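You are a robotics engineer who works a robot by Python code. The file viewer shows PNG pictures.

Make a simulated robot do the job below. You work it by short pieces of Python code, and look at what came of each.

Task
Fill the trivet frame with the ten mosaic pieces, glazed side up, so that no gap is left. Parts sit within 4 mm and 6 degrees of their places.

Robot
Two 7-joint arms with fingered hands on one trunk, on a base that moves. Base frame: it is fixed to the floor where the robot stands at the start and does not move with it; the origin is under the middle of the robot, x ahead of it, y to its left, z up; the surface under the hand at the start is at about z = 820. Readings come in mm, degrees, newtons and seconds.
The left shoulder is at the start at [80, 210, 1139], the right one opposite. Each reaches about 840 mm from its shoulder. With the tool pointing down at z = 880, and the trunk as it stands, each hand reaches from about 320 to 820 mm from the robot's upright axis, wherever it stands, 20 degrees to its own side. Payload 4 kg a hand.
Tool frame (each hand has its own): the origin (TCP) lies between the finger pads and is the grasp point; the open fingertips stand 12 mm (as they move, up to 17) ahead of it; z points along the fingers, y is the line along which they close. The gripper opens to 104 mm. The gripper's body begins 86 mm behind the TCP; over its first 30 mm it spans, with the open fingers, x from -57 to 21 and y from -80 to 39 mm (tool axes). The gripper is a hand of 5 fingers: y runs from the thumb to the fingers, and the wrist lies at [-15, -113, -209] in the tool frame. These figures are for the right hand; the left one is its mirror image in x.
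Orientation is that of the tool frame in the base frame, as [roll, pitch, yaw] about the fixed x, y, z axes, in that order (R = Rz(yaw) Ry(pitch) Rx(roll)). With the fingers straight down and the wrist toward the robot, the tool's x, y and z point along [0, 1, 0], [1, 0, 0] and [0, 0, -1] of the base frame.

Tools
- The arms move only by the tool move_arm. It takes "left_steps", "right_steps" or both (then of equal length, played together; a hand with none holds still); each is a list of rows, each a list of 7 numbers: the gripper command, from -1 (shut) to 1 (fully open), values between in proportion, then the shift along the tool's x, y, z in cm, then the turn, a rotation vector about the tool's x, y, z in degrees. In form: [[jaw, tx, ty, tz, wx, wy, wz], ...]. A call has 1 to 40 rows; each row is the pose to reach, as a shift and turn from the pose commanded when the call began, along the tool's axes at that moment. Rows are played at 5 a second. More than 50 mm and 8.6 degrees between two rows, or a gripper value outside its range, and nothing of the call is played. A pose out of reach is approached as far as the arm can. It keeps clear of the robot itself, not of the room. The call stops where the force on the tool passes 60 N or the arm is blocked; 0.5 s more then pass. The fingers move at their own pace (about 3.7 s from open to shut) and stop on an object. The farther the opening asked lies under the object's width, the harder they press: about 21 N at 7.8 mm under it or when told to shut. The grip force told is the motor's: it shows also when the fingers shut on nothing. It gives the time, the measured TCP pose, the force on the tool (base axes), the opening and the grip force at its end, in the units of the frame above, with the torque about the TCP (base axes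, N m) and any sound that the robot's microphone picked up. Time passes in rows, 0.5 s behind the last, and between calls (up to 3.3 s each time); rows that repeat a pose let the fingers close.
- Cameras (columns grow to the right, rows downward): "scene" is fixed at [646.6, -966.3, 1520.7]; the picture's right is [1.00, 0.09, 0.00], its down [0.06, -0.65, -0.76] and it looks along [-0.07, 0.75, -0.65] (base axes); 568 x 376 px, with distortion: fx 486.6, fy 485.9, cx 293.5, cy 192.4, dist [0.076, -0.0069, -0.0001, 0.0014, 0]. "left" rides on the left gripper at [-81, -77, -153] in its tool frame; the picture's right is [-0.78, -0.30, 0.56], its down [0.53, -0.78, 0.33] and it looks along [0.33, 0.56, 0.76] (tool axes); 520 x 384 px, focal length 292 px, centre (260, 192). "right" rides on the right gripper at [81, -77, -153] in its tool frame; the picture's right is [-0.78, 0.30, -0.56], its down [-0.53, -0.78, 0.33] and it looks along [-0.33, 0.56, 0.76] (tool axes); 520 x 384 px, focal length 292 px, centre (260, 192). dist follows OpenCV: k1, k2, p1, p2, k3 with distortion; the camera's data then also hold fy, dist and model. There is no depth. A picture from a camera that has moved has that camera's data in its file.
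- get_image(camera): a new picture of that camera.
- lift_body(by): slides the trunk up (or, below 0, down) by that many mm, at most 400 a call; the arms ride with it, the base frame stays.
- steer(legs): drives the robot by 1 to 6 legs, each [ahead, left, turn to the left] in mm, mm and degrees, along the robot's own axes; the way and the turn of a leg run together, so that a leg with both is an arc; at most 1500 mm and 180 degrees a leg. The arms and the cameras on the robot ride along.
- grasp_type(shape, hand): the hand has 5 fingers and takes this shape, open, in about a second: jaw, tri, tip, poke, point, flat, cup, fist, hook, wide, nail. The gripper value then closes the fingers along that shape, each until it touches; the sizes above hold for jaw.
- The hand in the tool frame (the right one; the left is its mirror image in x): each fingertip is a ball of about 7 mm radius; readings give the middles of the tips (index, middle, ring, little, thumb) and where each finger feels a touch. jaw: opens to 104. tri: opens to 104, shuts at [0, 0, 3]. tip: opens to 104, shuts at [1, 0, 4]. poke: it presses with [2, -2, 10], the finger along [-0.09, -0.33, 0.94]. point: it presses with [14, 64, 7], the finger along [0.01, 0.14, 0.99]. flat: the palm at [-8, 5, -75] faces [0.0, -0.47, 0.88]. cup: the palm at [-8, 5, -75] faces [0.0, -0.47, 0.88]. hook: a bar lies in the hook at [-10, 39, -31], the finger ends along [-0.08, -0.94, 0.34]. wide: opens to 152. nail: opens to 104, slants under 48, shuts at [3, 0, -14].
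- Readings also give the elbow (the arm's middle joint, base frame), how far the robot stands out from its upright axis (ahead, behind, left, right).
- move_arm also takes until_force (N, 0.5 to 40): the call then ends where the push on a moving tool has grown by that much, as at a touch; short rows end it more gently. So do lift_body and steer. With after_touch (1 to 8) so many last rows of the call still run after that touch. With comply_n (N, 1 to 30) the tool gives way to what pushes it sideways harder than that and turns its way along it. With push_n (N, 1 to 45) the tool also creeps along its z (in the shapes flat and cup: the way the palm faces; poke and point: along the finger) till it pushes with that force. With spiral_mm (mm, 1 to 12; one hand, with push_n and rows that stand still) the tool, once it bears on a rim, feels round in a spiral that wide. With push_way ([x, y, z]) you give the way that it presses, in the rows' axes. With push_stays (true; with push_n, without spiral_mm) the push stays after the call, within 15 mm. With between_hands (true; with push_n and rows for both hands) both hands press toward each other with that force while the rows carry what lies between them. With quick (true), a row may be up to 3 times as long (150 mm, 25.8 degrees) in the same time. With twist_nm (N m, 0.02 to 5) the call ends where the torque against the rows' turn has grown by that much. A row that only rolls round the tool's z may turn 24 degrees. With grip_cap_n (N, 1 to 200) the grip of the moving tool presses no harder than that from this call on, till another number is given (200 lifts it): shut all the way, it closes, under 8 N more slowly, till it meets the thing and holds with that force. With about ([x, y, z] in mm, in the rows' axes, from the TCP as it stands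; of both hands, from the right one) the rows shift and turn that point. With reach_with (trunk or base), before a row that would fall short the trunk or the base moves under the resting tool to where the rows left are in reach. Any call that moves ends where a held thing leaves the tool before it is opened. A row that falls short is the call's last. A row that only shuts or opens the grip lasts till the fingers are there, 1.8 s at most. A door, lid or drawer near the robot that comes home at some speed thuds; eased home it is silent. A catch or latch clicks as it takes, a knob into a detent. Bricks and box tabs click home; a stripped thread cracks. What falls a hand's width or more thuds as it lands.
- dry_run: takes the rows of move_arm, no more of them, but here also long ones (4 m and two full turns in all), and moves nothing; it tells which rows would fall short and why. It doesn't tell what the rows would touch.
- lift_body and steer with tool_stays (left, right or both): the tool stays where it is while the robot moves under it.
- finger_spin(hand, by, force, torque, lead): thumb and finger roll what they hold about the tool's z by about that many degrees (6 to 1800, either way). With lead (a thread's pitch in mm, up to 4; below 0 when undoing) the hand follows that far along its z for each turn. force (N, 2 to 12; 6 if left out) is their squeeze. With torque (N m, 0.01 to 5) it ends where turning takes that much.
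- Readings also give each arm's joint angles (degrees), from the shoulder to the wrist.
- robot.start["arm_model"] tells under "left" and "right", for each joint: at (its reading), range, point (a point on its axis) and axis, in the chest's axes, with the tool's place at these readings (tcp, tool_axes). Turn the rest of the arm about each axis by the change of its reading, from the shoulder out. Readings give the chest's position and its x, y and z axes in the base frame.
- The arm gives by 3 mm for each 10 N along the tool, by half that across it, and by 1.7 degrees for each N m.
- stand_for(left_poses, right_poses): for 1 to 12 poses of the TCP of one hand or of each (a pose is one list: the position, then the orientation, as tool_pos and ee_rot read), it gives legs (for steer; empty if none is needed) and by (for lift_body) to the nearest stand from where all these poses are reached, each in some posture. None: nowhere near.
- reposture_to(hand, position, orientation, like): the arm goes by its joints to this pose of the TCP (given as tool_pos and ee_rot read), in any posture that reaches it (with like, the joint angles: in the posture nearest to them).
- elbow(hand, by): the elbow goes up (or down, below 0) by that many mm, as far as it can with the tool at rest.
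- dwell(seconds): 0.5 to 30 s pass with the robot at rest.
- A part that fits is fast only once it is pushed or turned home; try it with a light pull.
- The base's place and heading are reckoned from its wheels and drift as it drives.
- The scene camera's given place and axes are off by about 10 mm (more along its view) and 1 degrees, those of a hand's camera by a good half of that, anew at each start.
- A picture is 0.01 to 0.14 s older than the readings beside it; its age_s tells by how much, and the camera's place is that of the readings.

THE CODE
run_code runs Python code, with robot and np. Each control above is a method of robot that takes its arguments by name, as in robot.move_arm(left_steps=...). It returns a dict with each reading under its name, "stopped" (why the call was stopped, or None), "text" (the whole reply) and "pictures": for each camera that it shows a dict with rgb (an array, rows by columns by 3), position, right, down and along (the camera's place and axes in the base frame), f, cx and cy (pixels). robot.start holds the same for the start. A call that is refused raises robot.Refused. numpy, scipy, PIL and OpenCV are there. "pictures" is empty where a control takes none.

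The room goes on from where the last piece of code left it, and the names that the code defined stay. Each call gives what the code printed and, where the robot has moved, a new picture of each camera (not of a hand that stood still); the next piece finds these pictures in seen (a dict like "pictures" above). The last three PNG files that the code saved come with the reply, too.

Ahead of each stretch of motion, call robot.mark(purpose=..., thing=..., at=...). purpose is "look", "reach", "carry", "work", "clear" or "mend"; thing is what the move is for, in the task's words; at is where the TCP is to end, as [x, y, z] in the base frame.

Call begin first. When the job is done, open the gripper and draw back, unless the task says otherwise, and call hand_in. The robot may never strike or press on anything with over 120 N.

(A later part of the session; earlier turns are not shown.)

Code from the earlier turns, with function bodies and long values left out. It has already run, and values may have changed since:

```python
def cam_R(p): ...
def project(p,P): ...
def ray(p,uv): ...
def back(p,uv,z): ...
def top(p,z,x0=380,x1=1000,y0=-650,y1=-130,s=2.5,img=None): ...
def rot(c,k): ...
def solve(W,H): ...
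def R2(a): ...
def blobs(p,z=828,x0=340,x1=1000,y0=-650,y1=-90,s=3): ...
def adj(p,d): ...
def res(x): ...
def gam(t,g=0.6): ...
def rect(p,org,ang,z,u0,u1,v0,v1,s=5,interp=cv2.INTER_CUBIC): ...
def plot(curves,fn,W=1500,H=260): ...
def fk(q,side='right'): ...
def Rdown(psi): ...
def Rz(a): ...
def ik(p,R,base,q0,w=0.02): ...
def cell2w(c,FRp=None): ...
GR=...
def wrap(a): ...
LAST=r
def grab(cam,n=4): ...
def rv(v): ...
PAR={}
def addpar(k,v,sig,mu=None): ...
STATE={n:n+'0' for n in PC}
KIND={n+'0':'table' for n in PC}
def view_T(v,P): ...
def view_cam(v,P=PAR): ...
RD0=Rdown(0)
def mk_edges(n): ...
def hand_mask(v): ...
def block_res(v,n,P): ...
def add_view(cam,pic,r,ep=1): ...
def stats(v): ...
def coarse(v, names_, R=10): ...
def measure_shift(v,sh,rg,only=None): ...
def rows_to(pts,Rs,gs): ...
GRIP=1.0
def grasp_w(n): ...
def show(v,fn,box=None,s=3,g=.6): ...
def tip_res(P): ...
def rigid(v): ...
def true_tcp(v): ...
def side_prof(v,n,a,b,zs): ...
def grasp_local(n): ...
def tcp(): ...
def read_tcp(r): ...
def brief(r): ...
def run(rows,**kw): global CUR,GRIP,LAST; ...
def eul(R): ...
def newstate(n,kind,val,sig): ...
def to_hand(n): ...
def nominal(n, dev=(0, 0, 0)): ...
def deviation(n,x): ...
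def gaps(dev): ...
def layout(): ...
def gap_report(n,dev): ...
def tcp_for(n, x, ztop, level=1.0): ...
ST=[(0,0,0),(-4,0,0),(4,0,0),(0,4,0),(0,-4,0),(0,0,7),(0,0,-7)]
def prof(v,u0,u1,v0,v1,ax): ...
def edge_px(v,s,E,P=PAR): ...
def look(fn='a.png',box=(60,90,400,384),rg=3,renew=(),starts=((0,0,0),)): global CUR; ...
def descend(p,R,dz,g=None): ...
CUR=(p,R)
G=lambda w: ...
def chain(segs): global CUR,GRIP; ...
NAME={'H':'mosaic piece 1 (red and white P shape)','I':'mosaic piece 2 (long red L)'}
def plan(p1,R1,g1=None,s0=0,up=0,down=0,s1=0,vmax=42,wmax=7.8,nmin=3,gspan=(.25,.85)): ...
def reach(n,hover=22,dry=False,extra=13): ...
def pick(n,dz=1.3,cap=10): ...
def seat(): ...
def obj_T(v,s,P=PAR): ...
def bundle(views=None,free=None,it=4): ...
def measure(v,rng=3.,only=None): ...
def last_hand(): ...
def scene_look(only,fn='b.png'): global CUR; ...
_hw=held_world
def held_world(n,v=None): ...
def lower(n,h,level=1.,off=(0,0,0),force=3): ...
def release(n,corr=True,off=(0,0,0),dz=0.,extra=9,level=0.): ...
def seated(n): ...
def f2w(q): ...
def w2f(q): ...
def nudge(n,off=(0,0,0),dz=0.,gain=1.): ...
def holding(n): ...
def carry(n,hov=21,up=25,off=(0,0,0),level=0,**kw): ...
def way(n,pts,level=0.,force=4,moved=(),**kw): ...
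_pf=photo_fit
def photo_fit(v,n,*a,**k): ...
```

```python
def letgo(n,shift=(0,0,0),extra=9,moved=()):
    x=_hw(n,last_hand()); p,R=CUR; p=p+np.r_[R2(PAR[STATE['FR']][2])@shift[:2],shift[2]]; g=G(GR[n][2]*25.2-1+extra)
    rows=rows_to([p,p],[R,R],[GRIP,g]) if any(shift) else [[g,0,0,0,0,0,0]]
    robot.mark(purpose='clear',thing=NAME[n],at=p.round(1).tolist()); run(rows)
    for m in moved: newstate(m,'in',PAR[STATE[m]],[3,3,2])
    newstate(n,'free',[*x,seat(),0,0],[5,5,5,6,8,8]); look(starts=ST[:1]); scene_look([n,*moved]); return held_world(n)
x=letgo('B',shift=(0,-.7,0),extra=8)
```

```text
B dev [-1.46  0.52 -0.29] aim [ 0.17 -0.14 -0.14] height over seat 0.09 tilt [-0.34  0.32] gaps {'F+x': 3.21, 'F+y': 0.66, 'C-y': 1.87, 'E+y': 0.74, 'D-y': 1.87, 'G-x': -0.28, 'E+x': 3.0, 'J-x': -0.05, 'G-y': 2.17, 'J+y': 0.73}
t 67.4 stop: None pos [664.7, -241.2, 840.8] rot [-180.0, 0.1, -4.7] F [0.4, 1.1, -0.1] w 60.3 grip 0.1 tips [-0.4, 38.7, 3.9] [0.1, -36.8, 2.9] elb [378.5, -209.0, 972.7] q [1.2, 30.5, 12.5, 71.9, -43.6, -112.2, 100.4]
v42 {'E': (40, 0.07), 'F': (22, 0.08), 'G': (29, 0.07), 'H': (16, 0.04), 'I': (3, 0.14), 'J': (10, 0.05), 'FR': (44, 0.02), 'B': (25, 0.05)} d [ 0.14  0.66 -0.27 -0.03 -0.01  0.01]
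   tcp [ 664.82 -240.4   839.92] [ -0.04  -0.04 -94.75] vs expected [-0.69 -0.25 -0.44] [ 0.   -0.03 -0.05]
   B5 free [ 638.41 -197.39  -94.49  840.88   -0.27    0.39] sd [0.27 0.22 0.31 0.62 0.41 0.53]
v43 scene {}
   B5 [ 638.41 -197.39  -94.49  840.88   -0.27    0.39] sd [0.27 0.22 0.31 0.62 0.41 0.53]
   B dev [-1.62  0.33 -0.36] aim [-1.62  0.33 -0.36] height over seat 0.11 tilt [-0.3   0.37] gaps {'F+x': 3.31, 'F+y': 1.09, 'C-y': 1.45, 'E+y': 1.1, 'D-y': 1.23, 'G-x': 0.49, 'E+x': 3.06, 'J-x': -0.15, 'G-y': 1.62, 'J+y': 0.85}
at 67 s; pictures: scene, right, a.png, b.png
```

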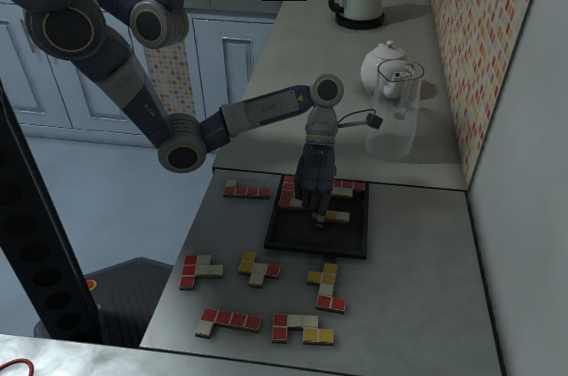

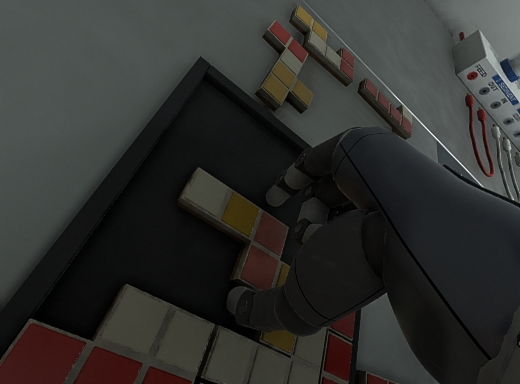

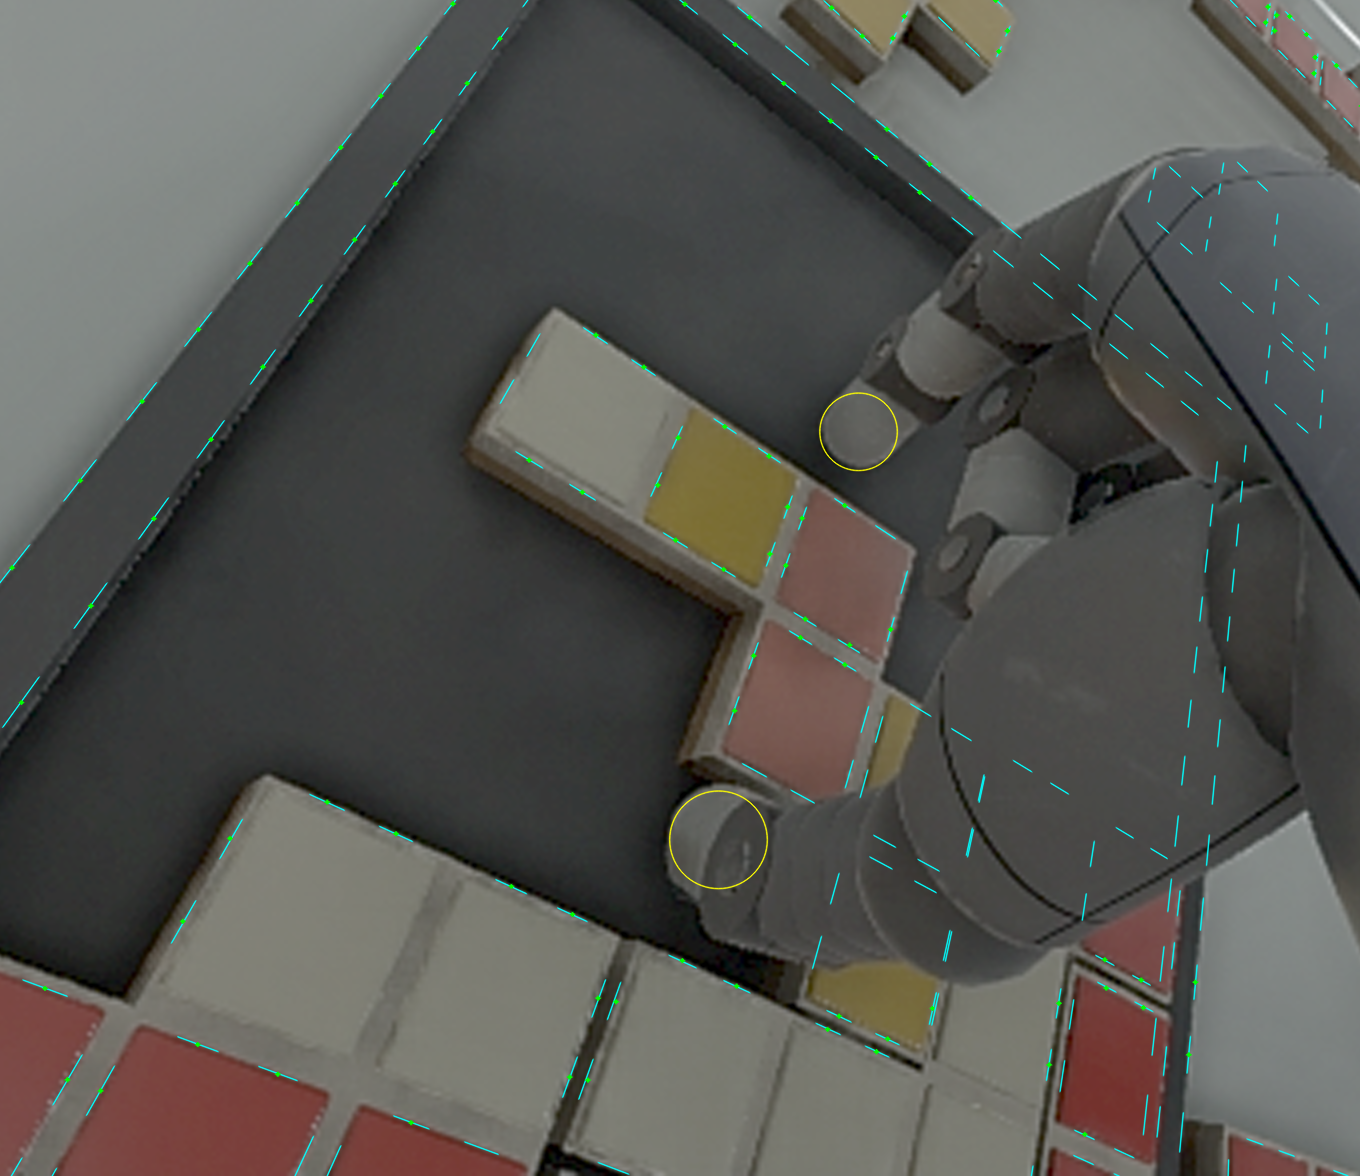

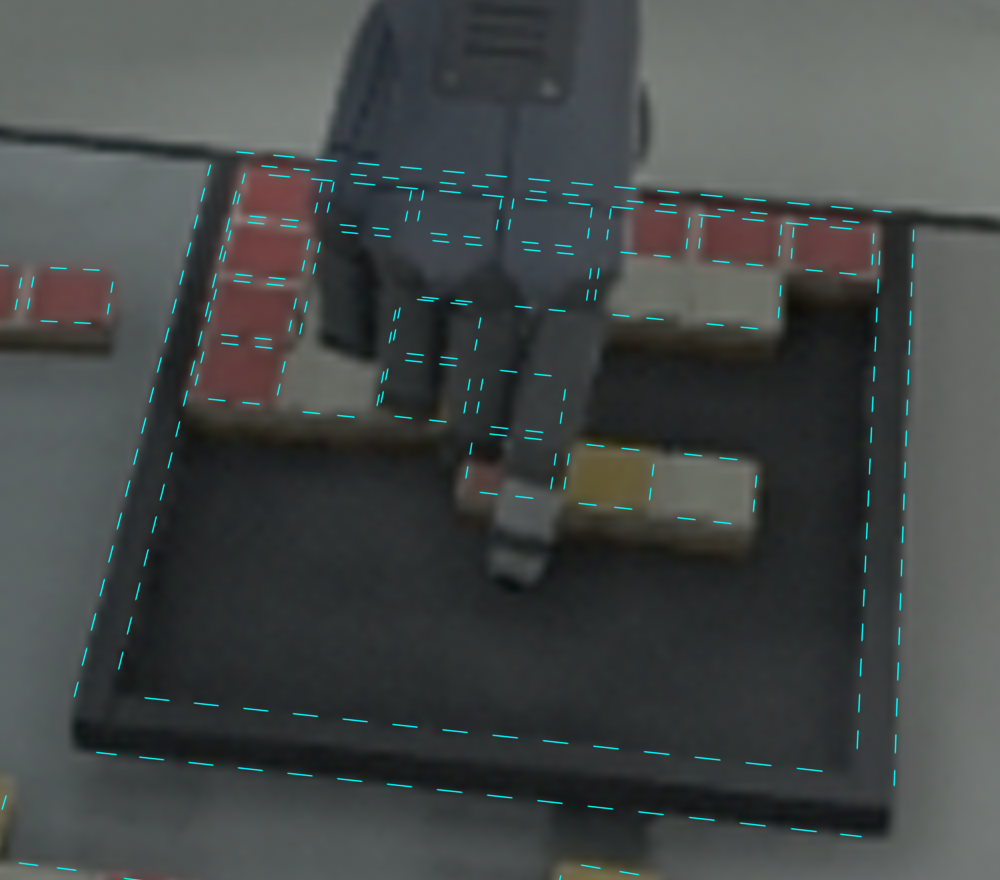

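```python
seated('B')
PITCH_={}
def Rgrasp(n,ga): return rv([0,0,ga])@rv([0,-PITCH_.get(n,0),0])@RD0
def reach(n,hover=22,dry=False,extra=13,pre=None,moved=(),up=25):
    gp,ga,gw=grasp_w(n); z=PAR['geo'][0]+1.3; segs=[]
    if pre is not None:
        c,R=CUR; segs.append(lambda:rows_to([c+np.r_[R2(PAR[STATE['FR']][2])@q[:2],q[2]] for q in pre],[R]*len(pre),[GRIP]*len(pre)))
    segs.append(lambda:plan([*gp,z+hover],Rgrasp(n,ga),G(gw*25.2-1+extra),s0=20,up=up,down=30)); rows=chain(segs)
    d=robot.dry_run(right_steps=rows); print(len(rows),gp,ga,d['text'].split('\n')[0])
    if dry or not d['text'].startswith('every row'): print(d['text']); return False
    robot.mark(purpose='reach',thing=NAME[n],at=[*gp.round(1).tolist(),round(z,1)]); r=run(rows)
    for m in moved: newstate(m,'in',PAR[STATE[m]],[2,2,1.5])
    look()
    if moved:
        scene_look(list(moved))
        for m in moved: held_world(m)
    print(grasp_w(n)); return not r['stopped']
def pick(n,dz=1.4,cap=10):
    gp,ga,gw=grasp_w(n); p=np.r_[gp+R2(ga)@[.8 if gw>1 else 0,0],PAR['geo'][0]+dz]; R=Rgrasp(n,ga); h=CUR[0][2]-p[2]
    p[:2]+=.3*(CUR[0][:2]-gp)
    rows=descend(p,R,[h*.75,h*.35,h*.08,0]); rows+=[[-1]+rows[-1][1:]]
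    r=run(rows,grip_cap_n=cap); s=to_hand(n); print('   expected',PAR[s]); look()
GR['E']=((4.78,5),96,1); PITCH_['E']=4
reach('E',pre=[(.2,-2,0),(.3,-3,.3)],moved=['B'])
```

```text
B dev [-1.62  0.33 -0.36] aim [-1.62  0.33 -0.36] height over seat 0.11 tilt [-0.3   0.37] gaps {'F+x': 3.31, 'F+y': 1.09, 'C-y': 1.45, 'E+y': 1.1, 'D-y': 1.23, 'G-x': 0.49, 'E+x': 3.06, 'J-x': -0.15, 'G-y': 1.62, 'J+y': 0.85}
{'B': [-1.67, 0.29, -0.35], 'H': [0.86, 0.55, -0.07], 'I': [-1.01, 1.06, -0.04], 'J': [-0.25, 0.36, -0.2], 'A': [-0.89, -0.18, 0.35], 'C': [0.11, -0.43, 0.11], 'D': [-0.31, -0.17, 0.23], 'E': [0.57, 0.23, -0.19], 'F': [0.5, -0.01, -0.18], 'G': [-0.85, -0.39, 0.71]} {'F+x': 3.35, 'F+y': 1.11, 'C-y': 1.44, 'E+y': 1.13, 'D-y': 1.22, 'G-x': 0.48, 'E+x': 3.11, 'J-x': -0.2, 'G-y': 1.58, 'J+y': 0.9} [831.78   8.98  10.91  12.04  -0.64  25.19  -0.52]
18 [ 678.43 -431.17] -2.2108250079114384 every row is in reach
t 71.5 stop: None pos [677.6, -432.3, 854.1] rot [176.2, -0.4, 88.0] F [-0.6, -0.1, -0.5] w 36.9 grip 0.1 tips [-0.4, 25.6, 3.5] [0.3, -26.9, 2.4] elb [322.6, -282.1, 945.0] q [41.4, 14.5, 22.8, 94.7, 16.4, -73.3, -32.8]
v44 {'E': (28, 0.1), 'G': (10, 0.07), 'FR': (22, 0.05)} d [ 0.17  0.52  0.3  -0.11  0.07  0.03]
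   tcp [ 677.7  -431.43  853.71] [ 0.3  -3.77 -2.03] vs expected [-0.73 -0.26 -1.37] [0.3  0.23 0.18]
   B6 in [ 638.35 -197.43  -94.48] sd None
v45 scene {}
   B6 [ 638.35 -197.43  -94.48] sd None
   B dev [-1.66  0.32 -0.34] aim [-1.66  0.32 -0.34] height over seat 0.0 tilt [0. 0.] gaps {'F+x': 3.35, 'F+y': 1.09, 'C-y': 1.47, 'E+y': 1.11, 'D-y': 1.23, 'G-x': 0.48, 'E+x': 3.12, 'J-x': -0.19, 'G-y': 1.61, 'J+y': 0.89}
(array([ 678.43, -431.19]), np.float64(-2.2122956425816938), 1)
at 71 s; pictures: scene, right, a.png, b.png
```

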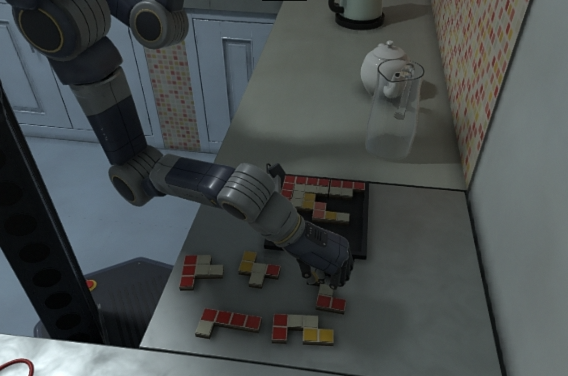

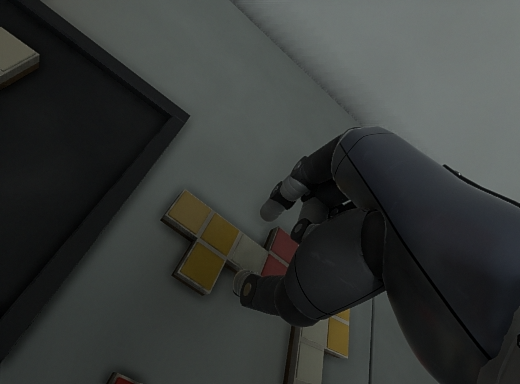

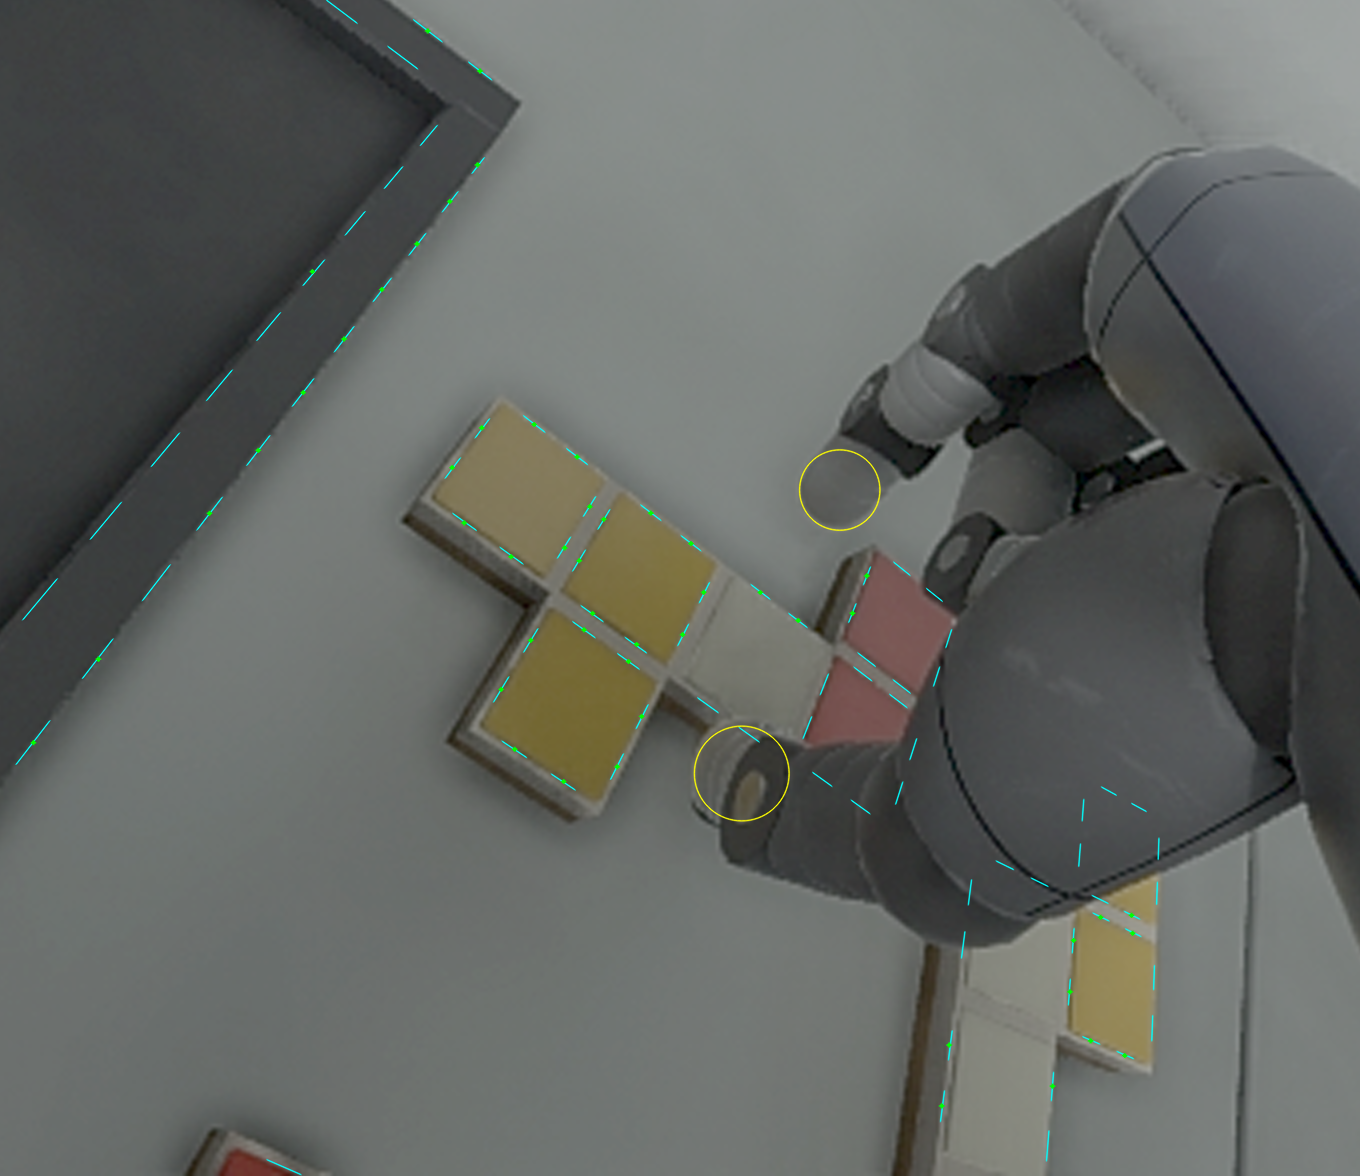

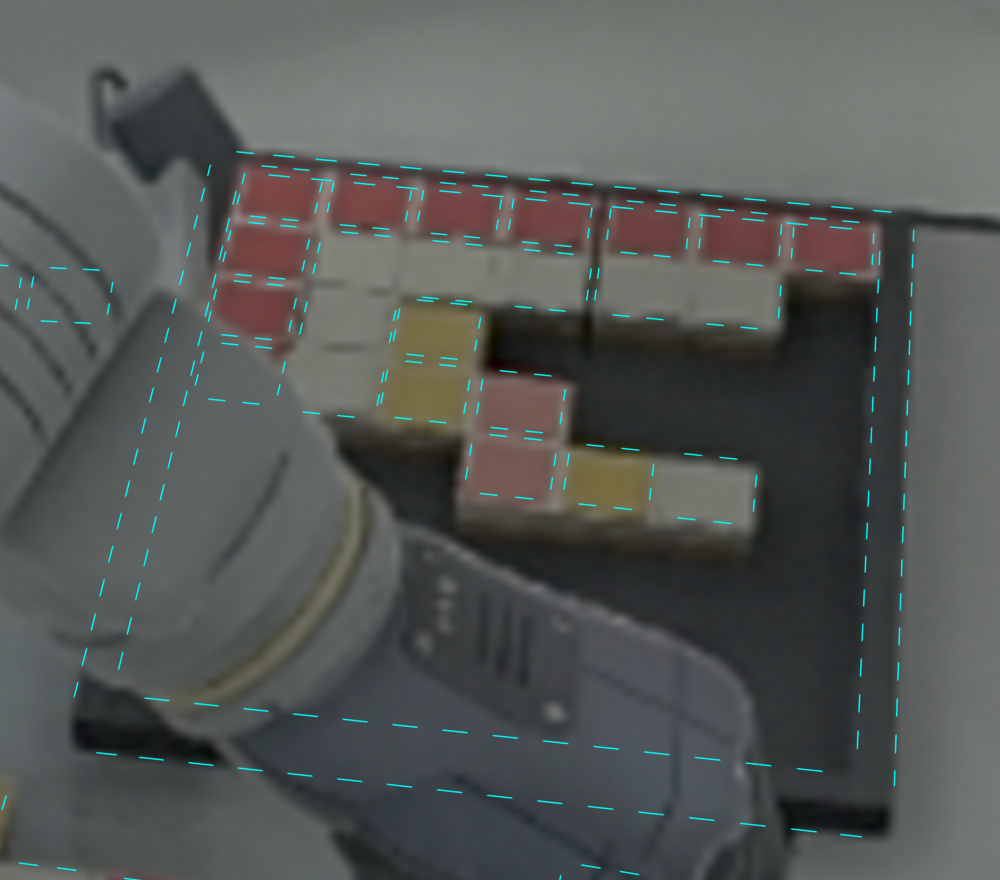

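```python
pick('E')
```

```text
t 74.1 stop: None pos [678.2, -432.4, 833.6] rot [175.7, 0.1, 87.5] F [-0.1, 0.5, 0.0] w 17.8 grip 9.5 tips [-0.6, 16.5, 4.3] [-0.1, -17.9, 3.6] elb [309.6, -276.9, 947.1] q [40.9, 12.9, 22.8, 92.2, 16.8, -68.6, -33.2]
    right_touch [[0.7, 11.7, 4.2], None, None, None, [-0.1, -13.1, 2.9]]
   expected [-28.09 -27.85  -6.01   0.56   0.     4.  ]
v46 {'G': (11, 0.09), 'FR': (22, 0.05), 'E': (21, 0.07)} d [ 1.03  0.5  -0.08 -0.11  0.11 -0.01]
   tcp [ 679.76 -431.95  833.08] [-0.16 -4.16 -2.5 ] vs expected [ 1.55 -0.68 -0.08] [-0.16 -0.16 -0.29]
   B6 in [ 638.35 -197.43  -94.48] sd None
   E1 hand [-27.96 -28.06  -4.16   1.32  -0.66   3.77] sd [0.44 0.28 0.3  0.93 0.58 0.57]
at 74 s; pictures: scene, right, a.png
```

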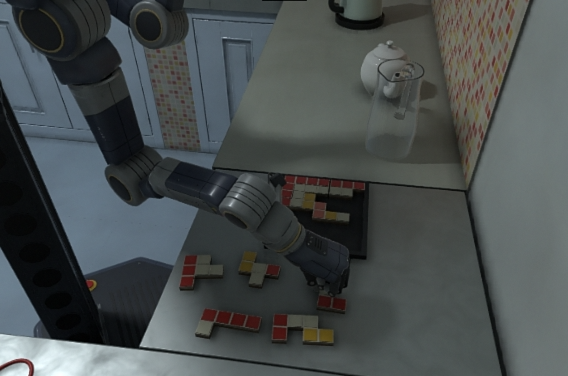

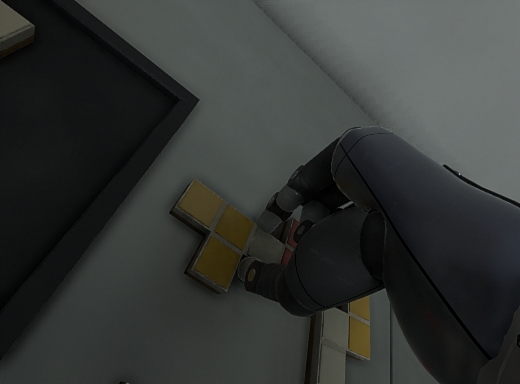

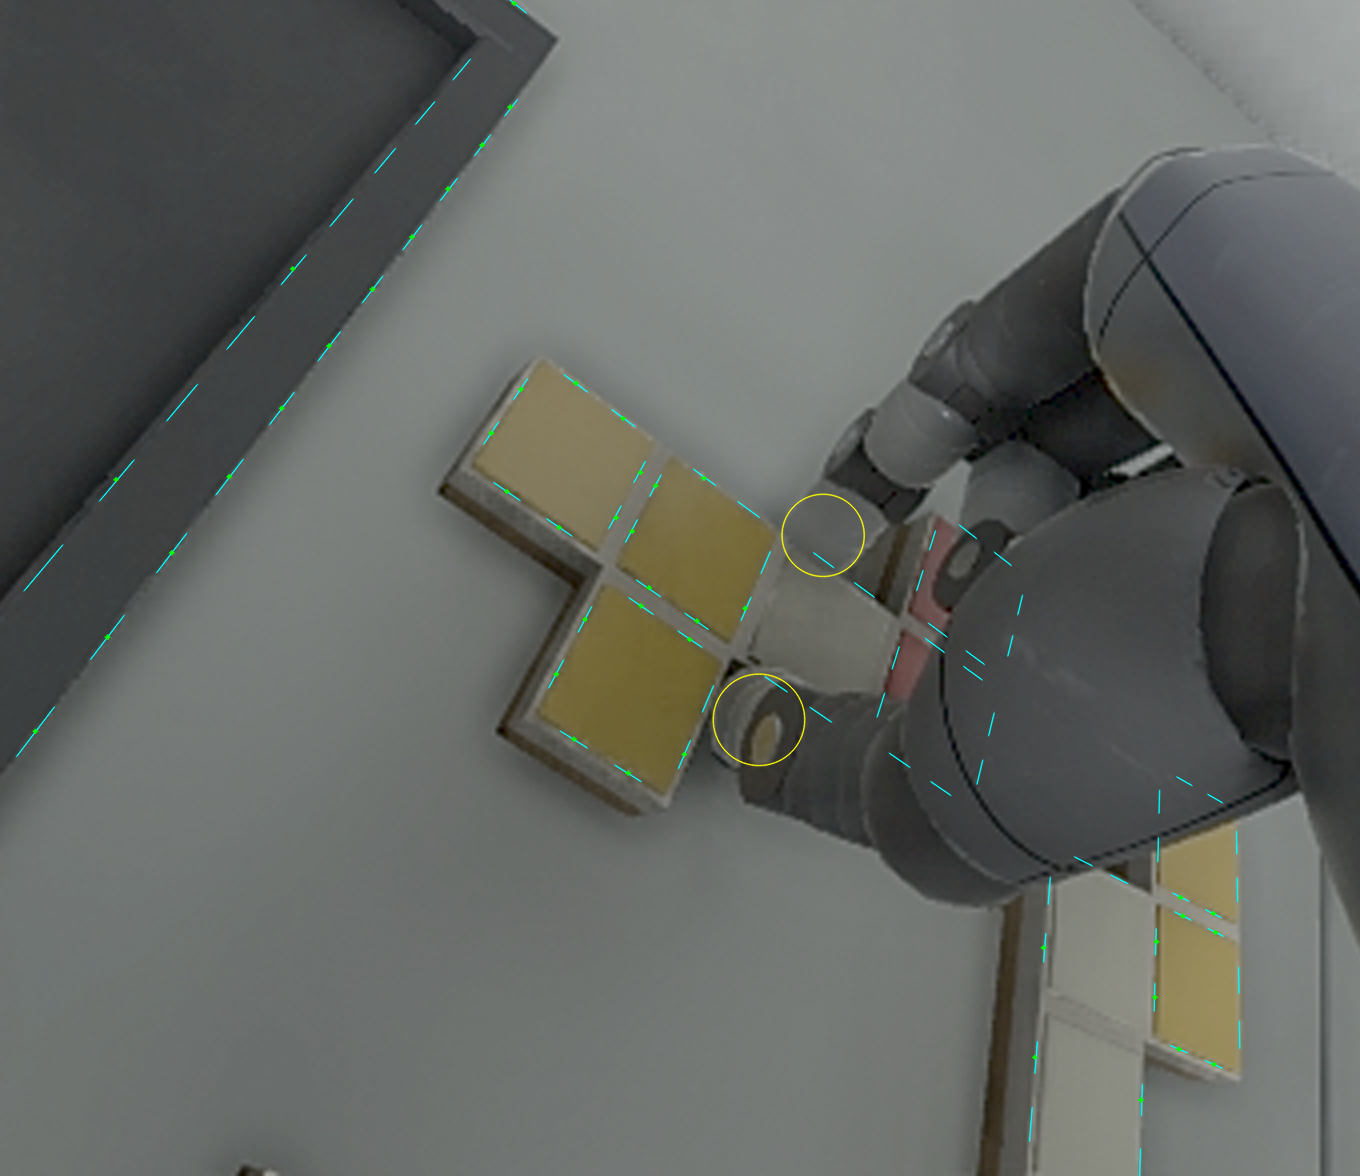

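```python
x=carry('E',hov=20,level=1)
for m in 'BJH': held_world(m)
```

```text
16 [ 711.01 -202.3   861.49] [ 0.66 -3.77 89.79] every row is in reach
t 77.7 stop: None pos [708.2, -201.0, 863.0] rot [175.7, -0.9, -179.9] F [-0.2, 0.6, -1.3] w 17.3 grip 9.8 tips [-0.6, 16.5, 4.3] [-0.1, -17.9, 3.6] elb [433.7, -288.4, 993.6] q [34.2, 38.8, 4.4, 61.4, 39.2, -103.4, -88.8]
    right_touch [[0.9, 12.2, 4.2], None, None, None, [-1.7, -12.2, 3.6]]
v47 {'H': (8, 0.1), 'I': (40, 0.1), 'J': (24, 0.06), 'FR': (12, 0.02), 'E': (22, 0.1), 'B': (24, 0.03)} d [-0.15 -0.63 -0.06 -0.01  0.11 -0.02]
   tcp [ 708.27 -201.37  862.72] [ 1.   -4.22 89.95] vs expected [-2.74  0.94  1.23] [ 0.34 -0.45  0.16]
   B6 in [ 638.31 -198.33  -94.81] sd [0.21 0.52 0.14]
   E2 hand [-27.71 -28.28  -3.97   1.65  -1.22   4.69] sd [0.43 0.28 0.29 0.95 0.55 0.49]
v48 scene {'E': (20, 0.13)}
   E2 [-27.68 -28.34  -4.     1.47  -1.2    4.69] sd [0.37 0.24 0.26 0.8  0.45 0.41]
   E dev [-1.96  1.15  0.16] aim [ 0.57 -0.27 -0.32] height over seat 20.63 tilt [-0.47 -0.2 ] gaps {'B-y': 2.7, 'B-x': 0.34, 'J+y': 0.1, 'H+y': 0.3, 'F+x': 3.48, 'F-y': 2.92, '#+x': 3.85, 'H-x': -1.86}
   B dev [-1.74 -0.79 -0.63] aim [-1.74 -0.79 -0.63] height over seat -0.0 tilt [0. 0.] gaps {'F+x': 3.42, 'F+y': 1.56, 'C-y': 0.65, 'E+y': 1.74, 'D-y': 0.9, 'G-x': 0.38, 'E+x': 2.96, 'J-x': -0.04, 'G-y': 0.98, 'J+y': 1.7}
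   J dev [-0.49  0.29 -0.23] aim [-0.49  0.29 -0.23] height over seat -0.0 tilt [0. 0.] gaps {'A-y': 1.5, 'B+x': -0.04, 'B-y': 1.7, '#-x': 1.27, 'E-y': 1.23, 'I+y': 1.71, 'I-x': 1.53, 'H+x': 2.32}
   H dev [ 0.89  0.56 -0.08] aim [ 0.89  0.56 -0.08] height over seat -0.0 tilt [0. 0.] gaps {'E-y': 1.79, 'E+x': 0.88, '#+y': 1.35, 'I-x': 2.97, '#+x': 1.01, 'J-x': 2.32}
at 78 s; pictures: scene, right, a.png, b.png
```

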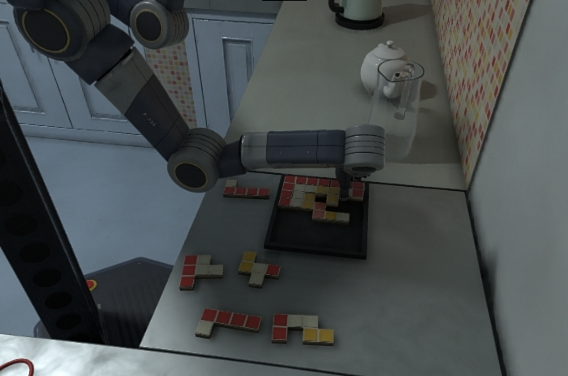

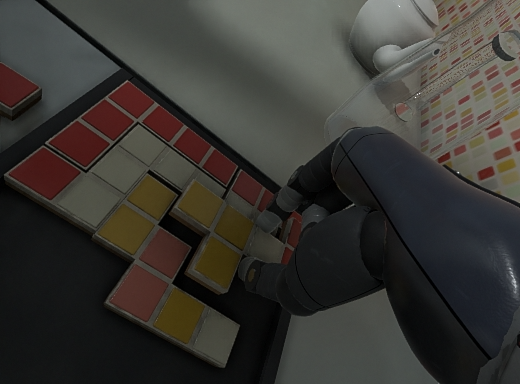

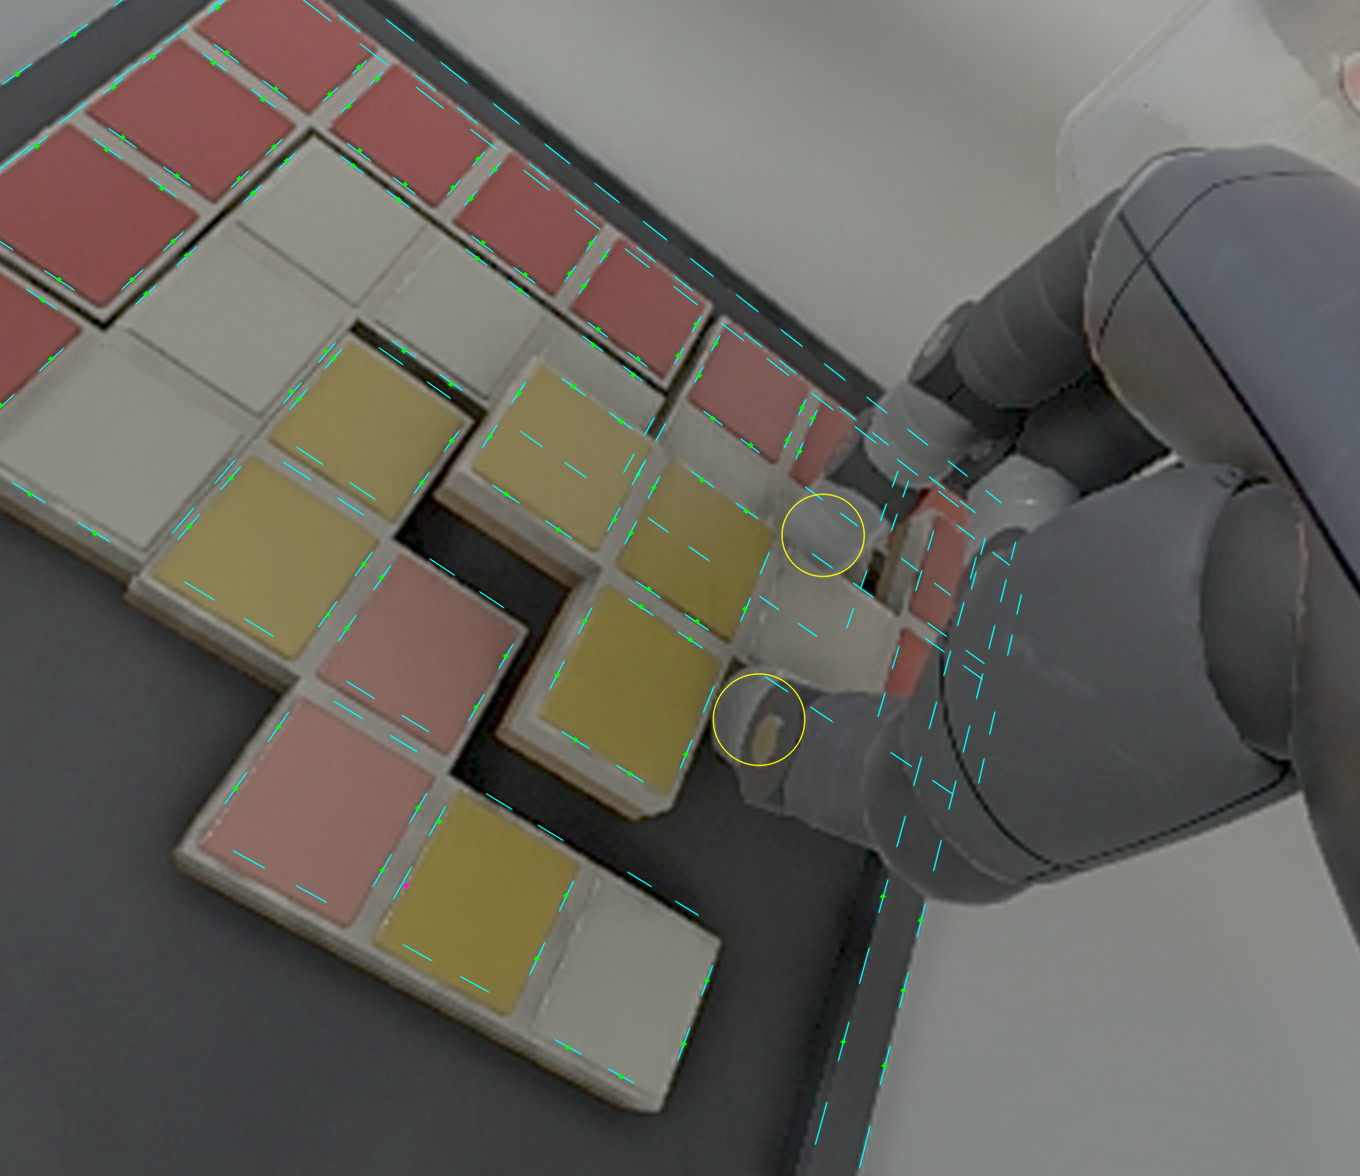

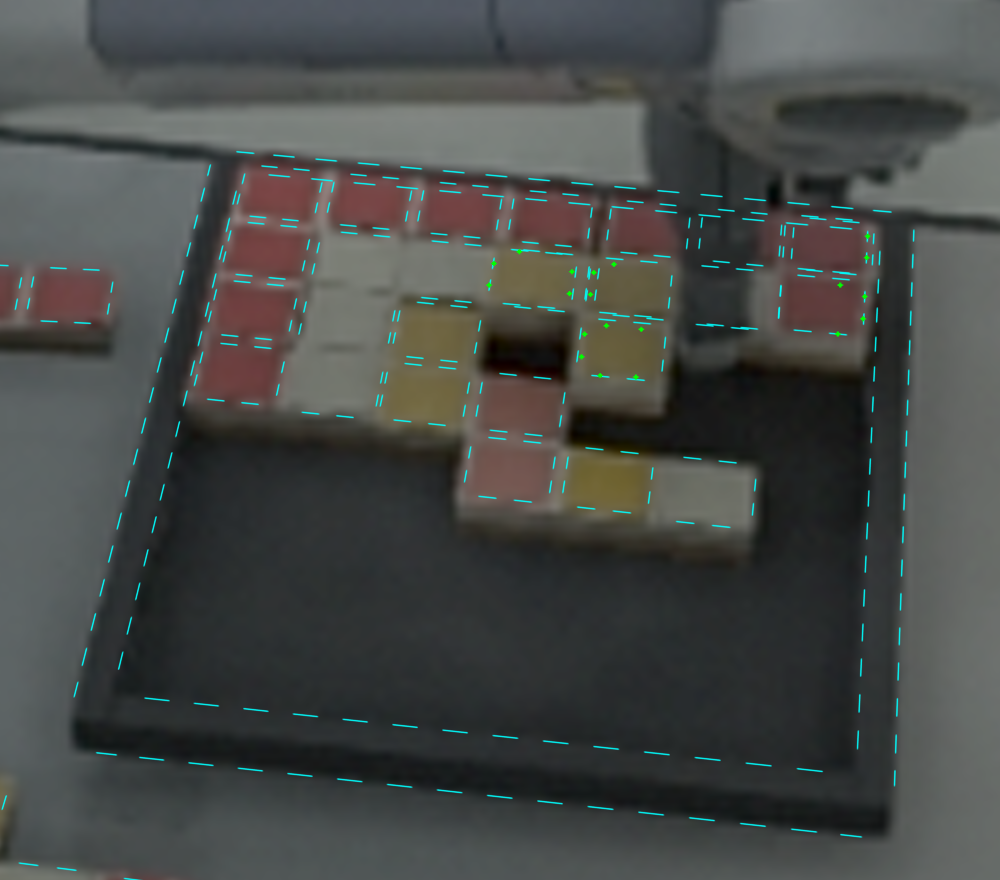

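```python
def photo_fit(v,n,*a,**k):
    if KIND[v['st'][n]]=='in': 
        measure(v,4.5,[n]); bundle([v],{v['st'][n]},it=4); return 0
    return _pf(v,n,*a,**k)
v=last_hand()
for g in (4,2,1.25): measure(v,g,['B']); bundle([v],{STATE['B']})
bundle(it=2); CUR=true_tcp(v); print(stats(v)); held_world('B'); held_world('E'); show(v,'a.png',(60,90,400,384),4,.5); print(PAR['geo'],PAR['fgeo'])
```

```text
{'H': (8, 0.09), 'I': (40, 0.09), 'J': (24, 0.05), 'FR': (12, 0.04), 'E': (22, 0.11), 'B': (46, 0.07)}
   B dev [-1.74 -2.4  -0.56] aim [-1.74 -2.4  -0.56] height over seat 0.0 tilt [0. 0.] gaps {'F+x': 3.34, 'F+y': 2.47, 'C-y': -0.16, 'E+y': 3.17, 'D-y': 0.38, 'G-x': 0.37, 'E+x': 2.99, 'J-x': -0.04, 'G-y': 0.24, 'J+y': 3.35}
   E dev [-1.94  1.16  0.18] aim [ 0.51 -0.64 -0.52] height over seat 20.61 tilt [-0.47 -0.17] gaps {'B-y': 4.31, 'B-x': 0.39, 'J+y': 0.09, 'H+y': 0.28, 'F+x': 3.39, 'F-y': 3.58, '#+x': 3.83, 'H-x': -1.86}
[831.75   8.92  10.93  12.06  -0.65  25.2   -0.49] [  4.35  89.59 102.22   9.01  11.39]
at 78 s; pictures: a.png
```

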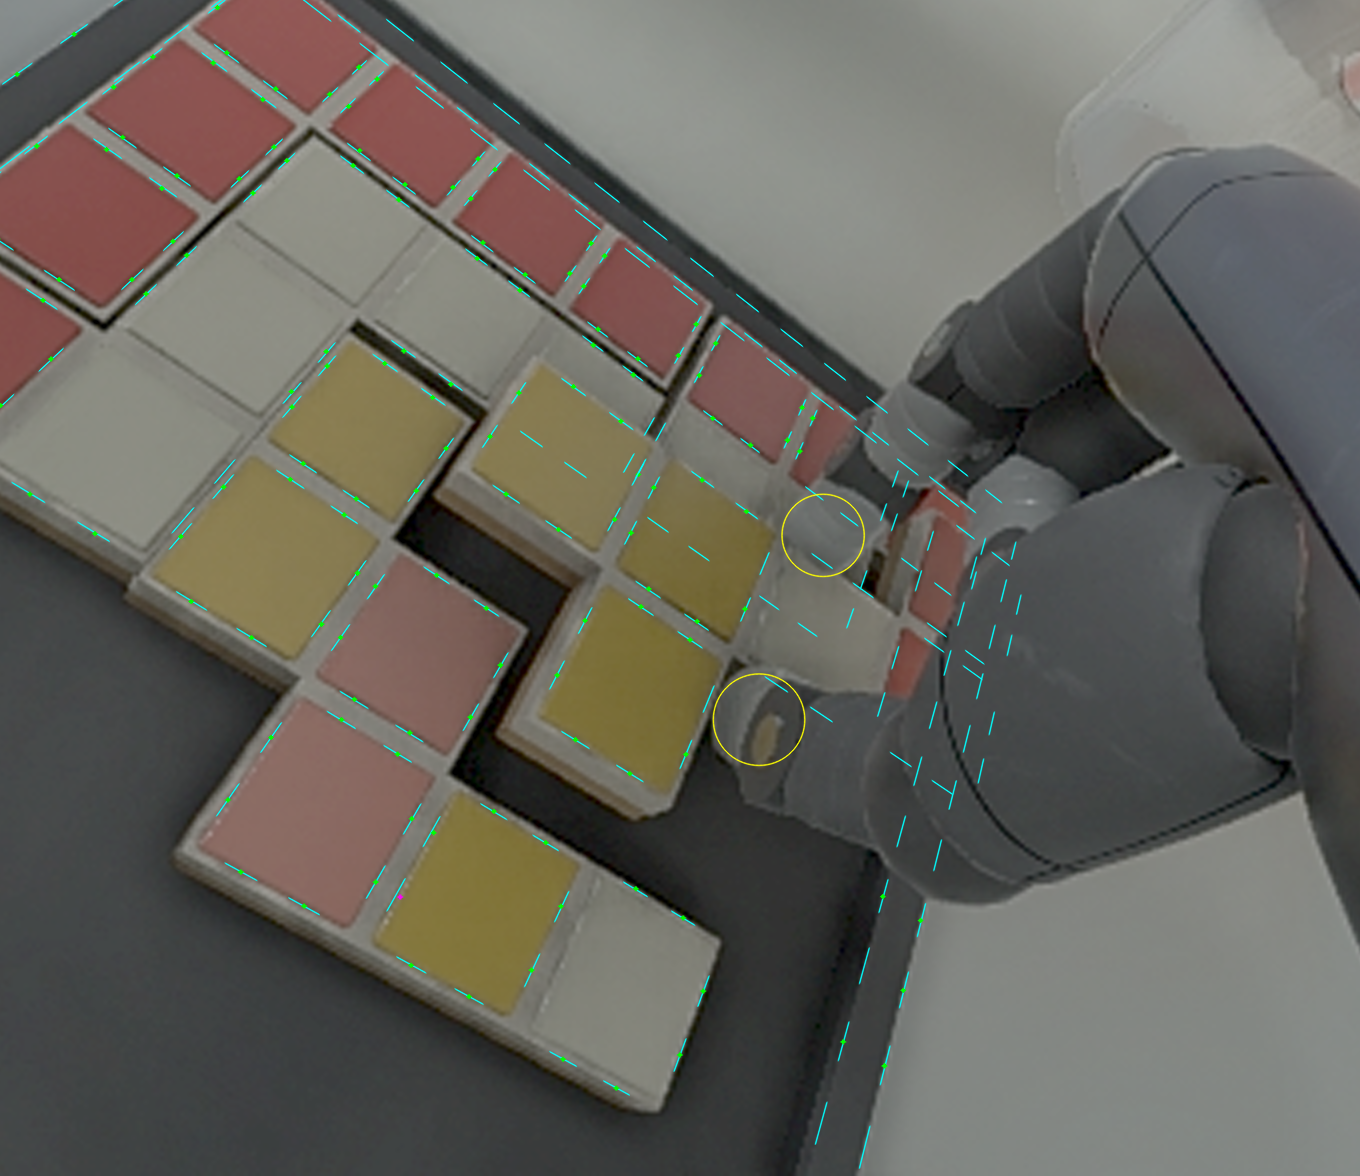

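```python
x=way('E',[(0,.3,0,18),(1.1,-.3,0,14.5),(1.1,-.3,0,11.3),(1.0,-.2,0,9.3),(.3,0,0,8.6)],level=1.,moved=['H'],force=3)
```

```text
t 78.9 stop: None pos [711.8, -202.5, 852.5] rot [175.7, -0.8, -180.0] F [0.5, 0.7, -0.2] w 17.3 grip 9.7 tips [-0.6, 16.5, 4.3] [-0.1, -17.9, 3.6] elb [435.2, -287.2, 995.9] q [34.5, 39.0, 4.3, 58.9, 38.9, -101.6, -90.5]
    right_touch [[0.0, 11.9, 3.2], None, None, None, [-1.0, -12.8, 3.1]]
v49 {'A': (3, 0.04), 'B': (45, 0.14), 'I': (40, 0.11), 'J': (25, 0.06), 'FR': (10, 0.02), 'H': (9, 0.06), 'E': (22, 0.11)} d [ 0.38 -1.35 -0.59 -0.01  0.1  -0.04]
   tcp [ 712.01 -203.08  851.37] [ 0.96 -4.23 89.84] vs expected [ 1.52 -0.39  0.71] [-0.23  0.46  0.07]
   E3 hand [-27.87 -28.22  -4.02   1.77  -1.2    4.73] sd [0.44 0.28 0.3  0.97 0.56 0.5 ]
   H7 in [ 692.7  -175.9    -4.16] sd [0.43 0.27 0.88]
v50 scene {'E': (16, 0.13), 'H': (3, 0.19)}
   E3 [-27.84 -28.26  -3.99   1.57  -1.03   4.71] sd [0.4  0.25 0.28 0.83 0.47 0.45]
   H7 [ 692.72 -175.89   -4.21] sd [0.42 0.26 0.87]
   H dev [ 0.91  0.6  -0.04] aim [ 0.91  0.6  -0.04] height over seat 0.0 tilt [0. 0.] gaps {'E-y': 2.1, 'E+x': 0.84, '#+y': 1.34, 'I-x': 2.97, '#+x': 1.01, 'J-x': 2.31}
   E dev [ 1.86 -0.54  0.05] aim [ 0.54 -0.66 -0.51] height over seat 9.39 tilt [-0.47 -0.1 ] gaps {'B-y': 2.72, 'B-x': 4.18, 'J+y': 1.68, 'H+y': 2.14, 'F+x': -0.32, 'F-y': 1.88, '#+x': 0.06, 'H-x': 1.99}
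at 79 s; pictures: scene, right, a.png, b.png
```

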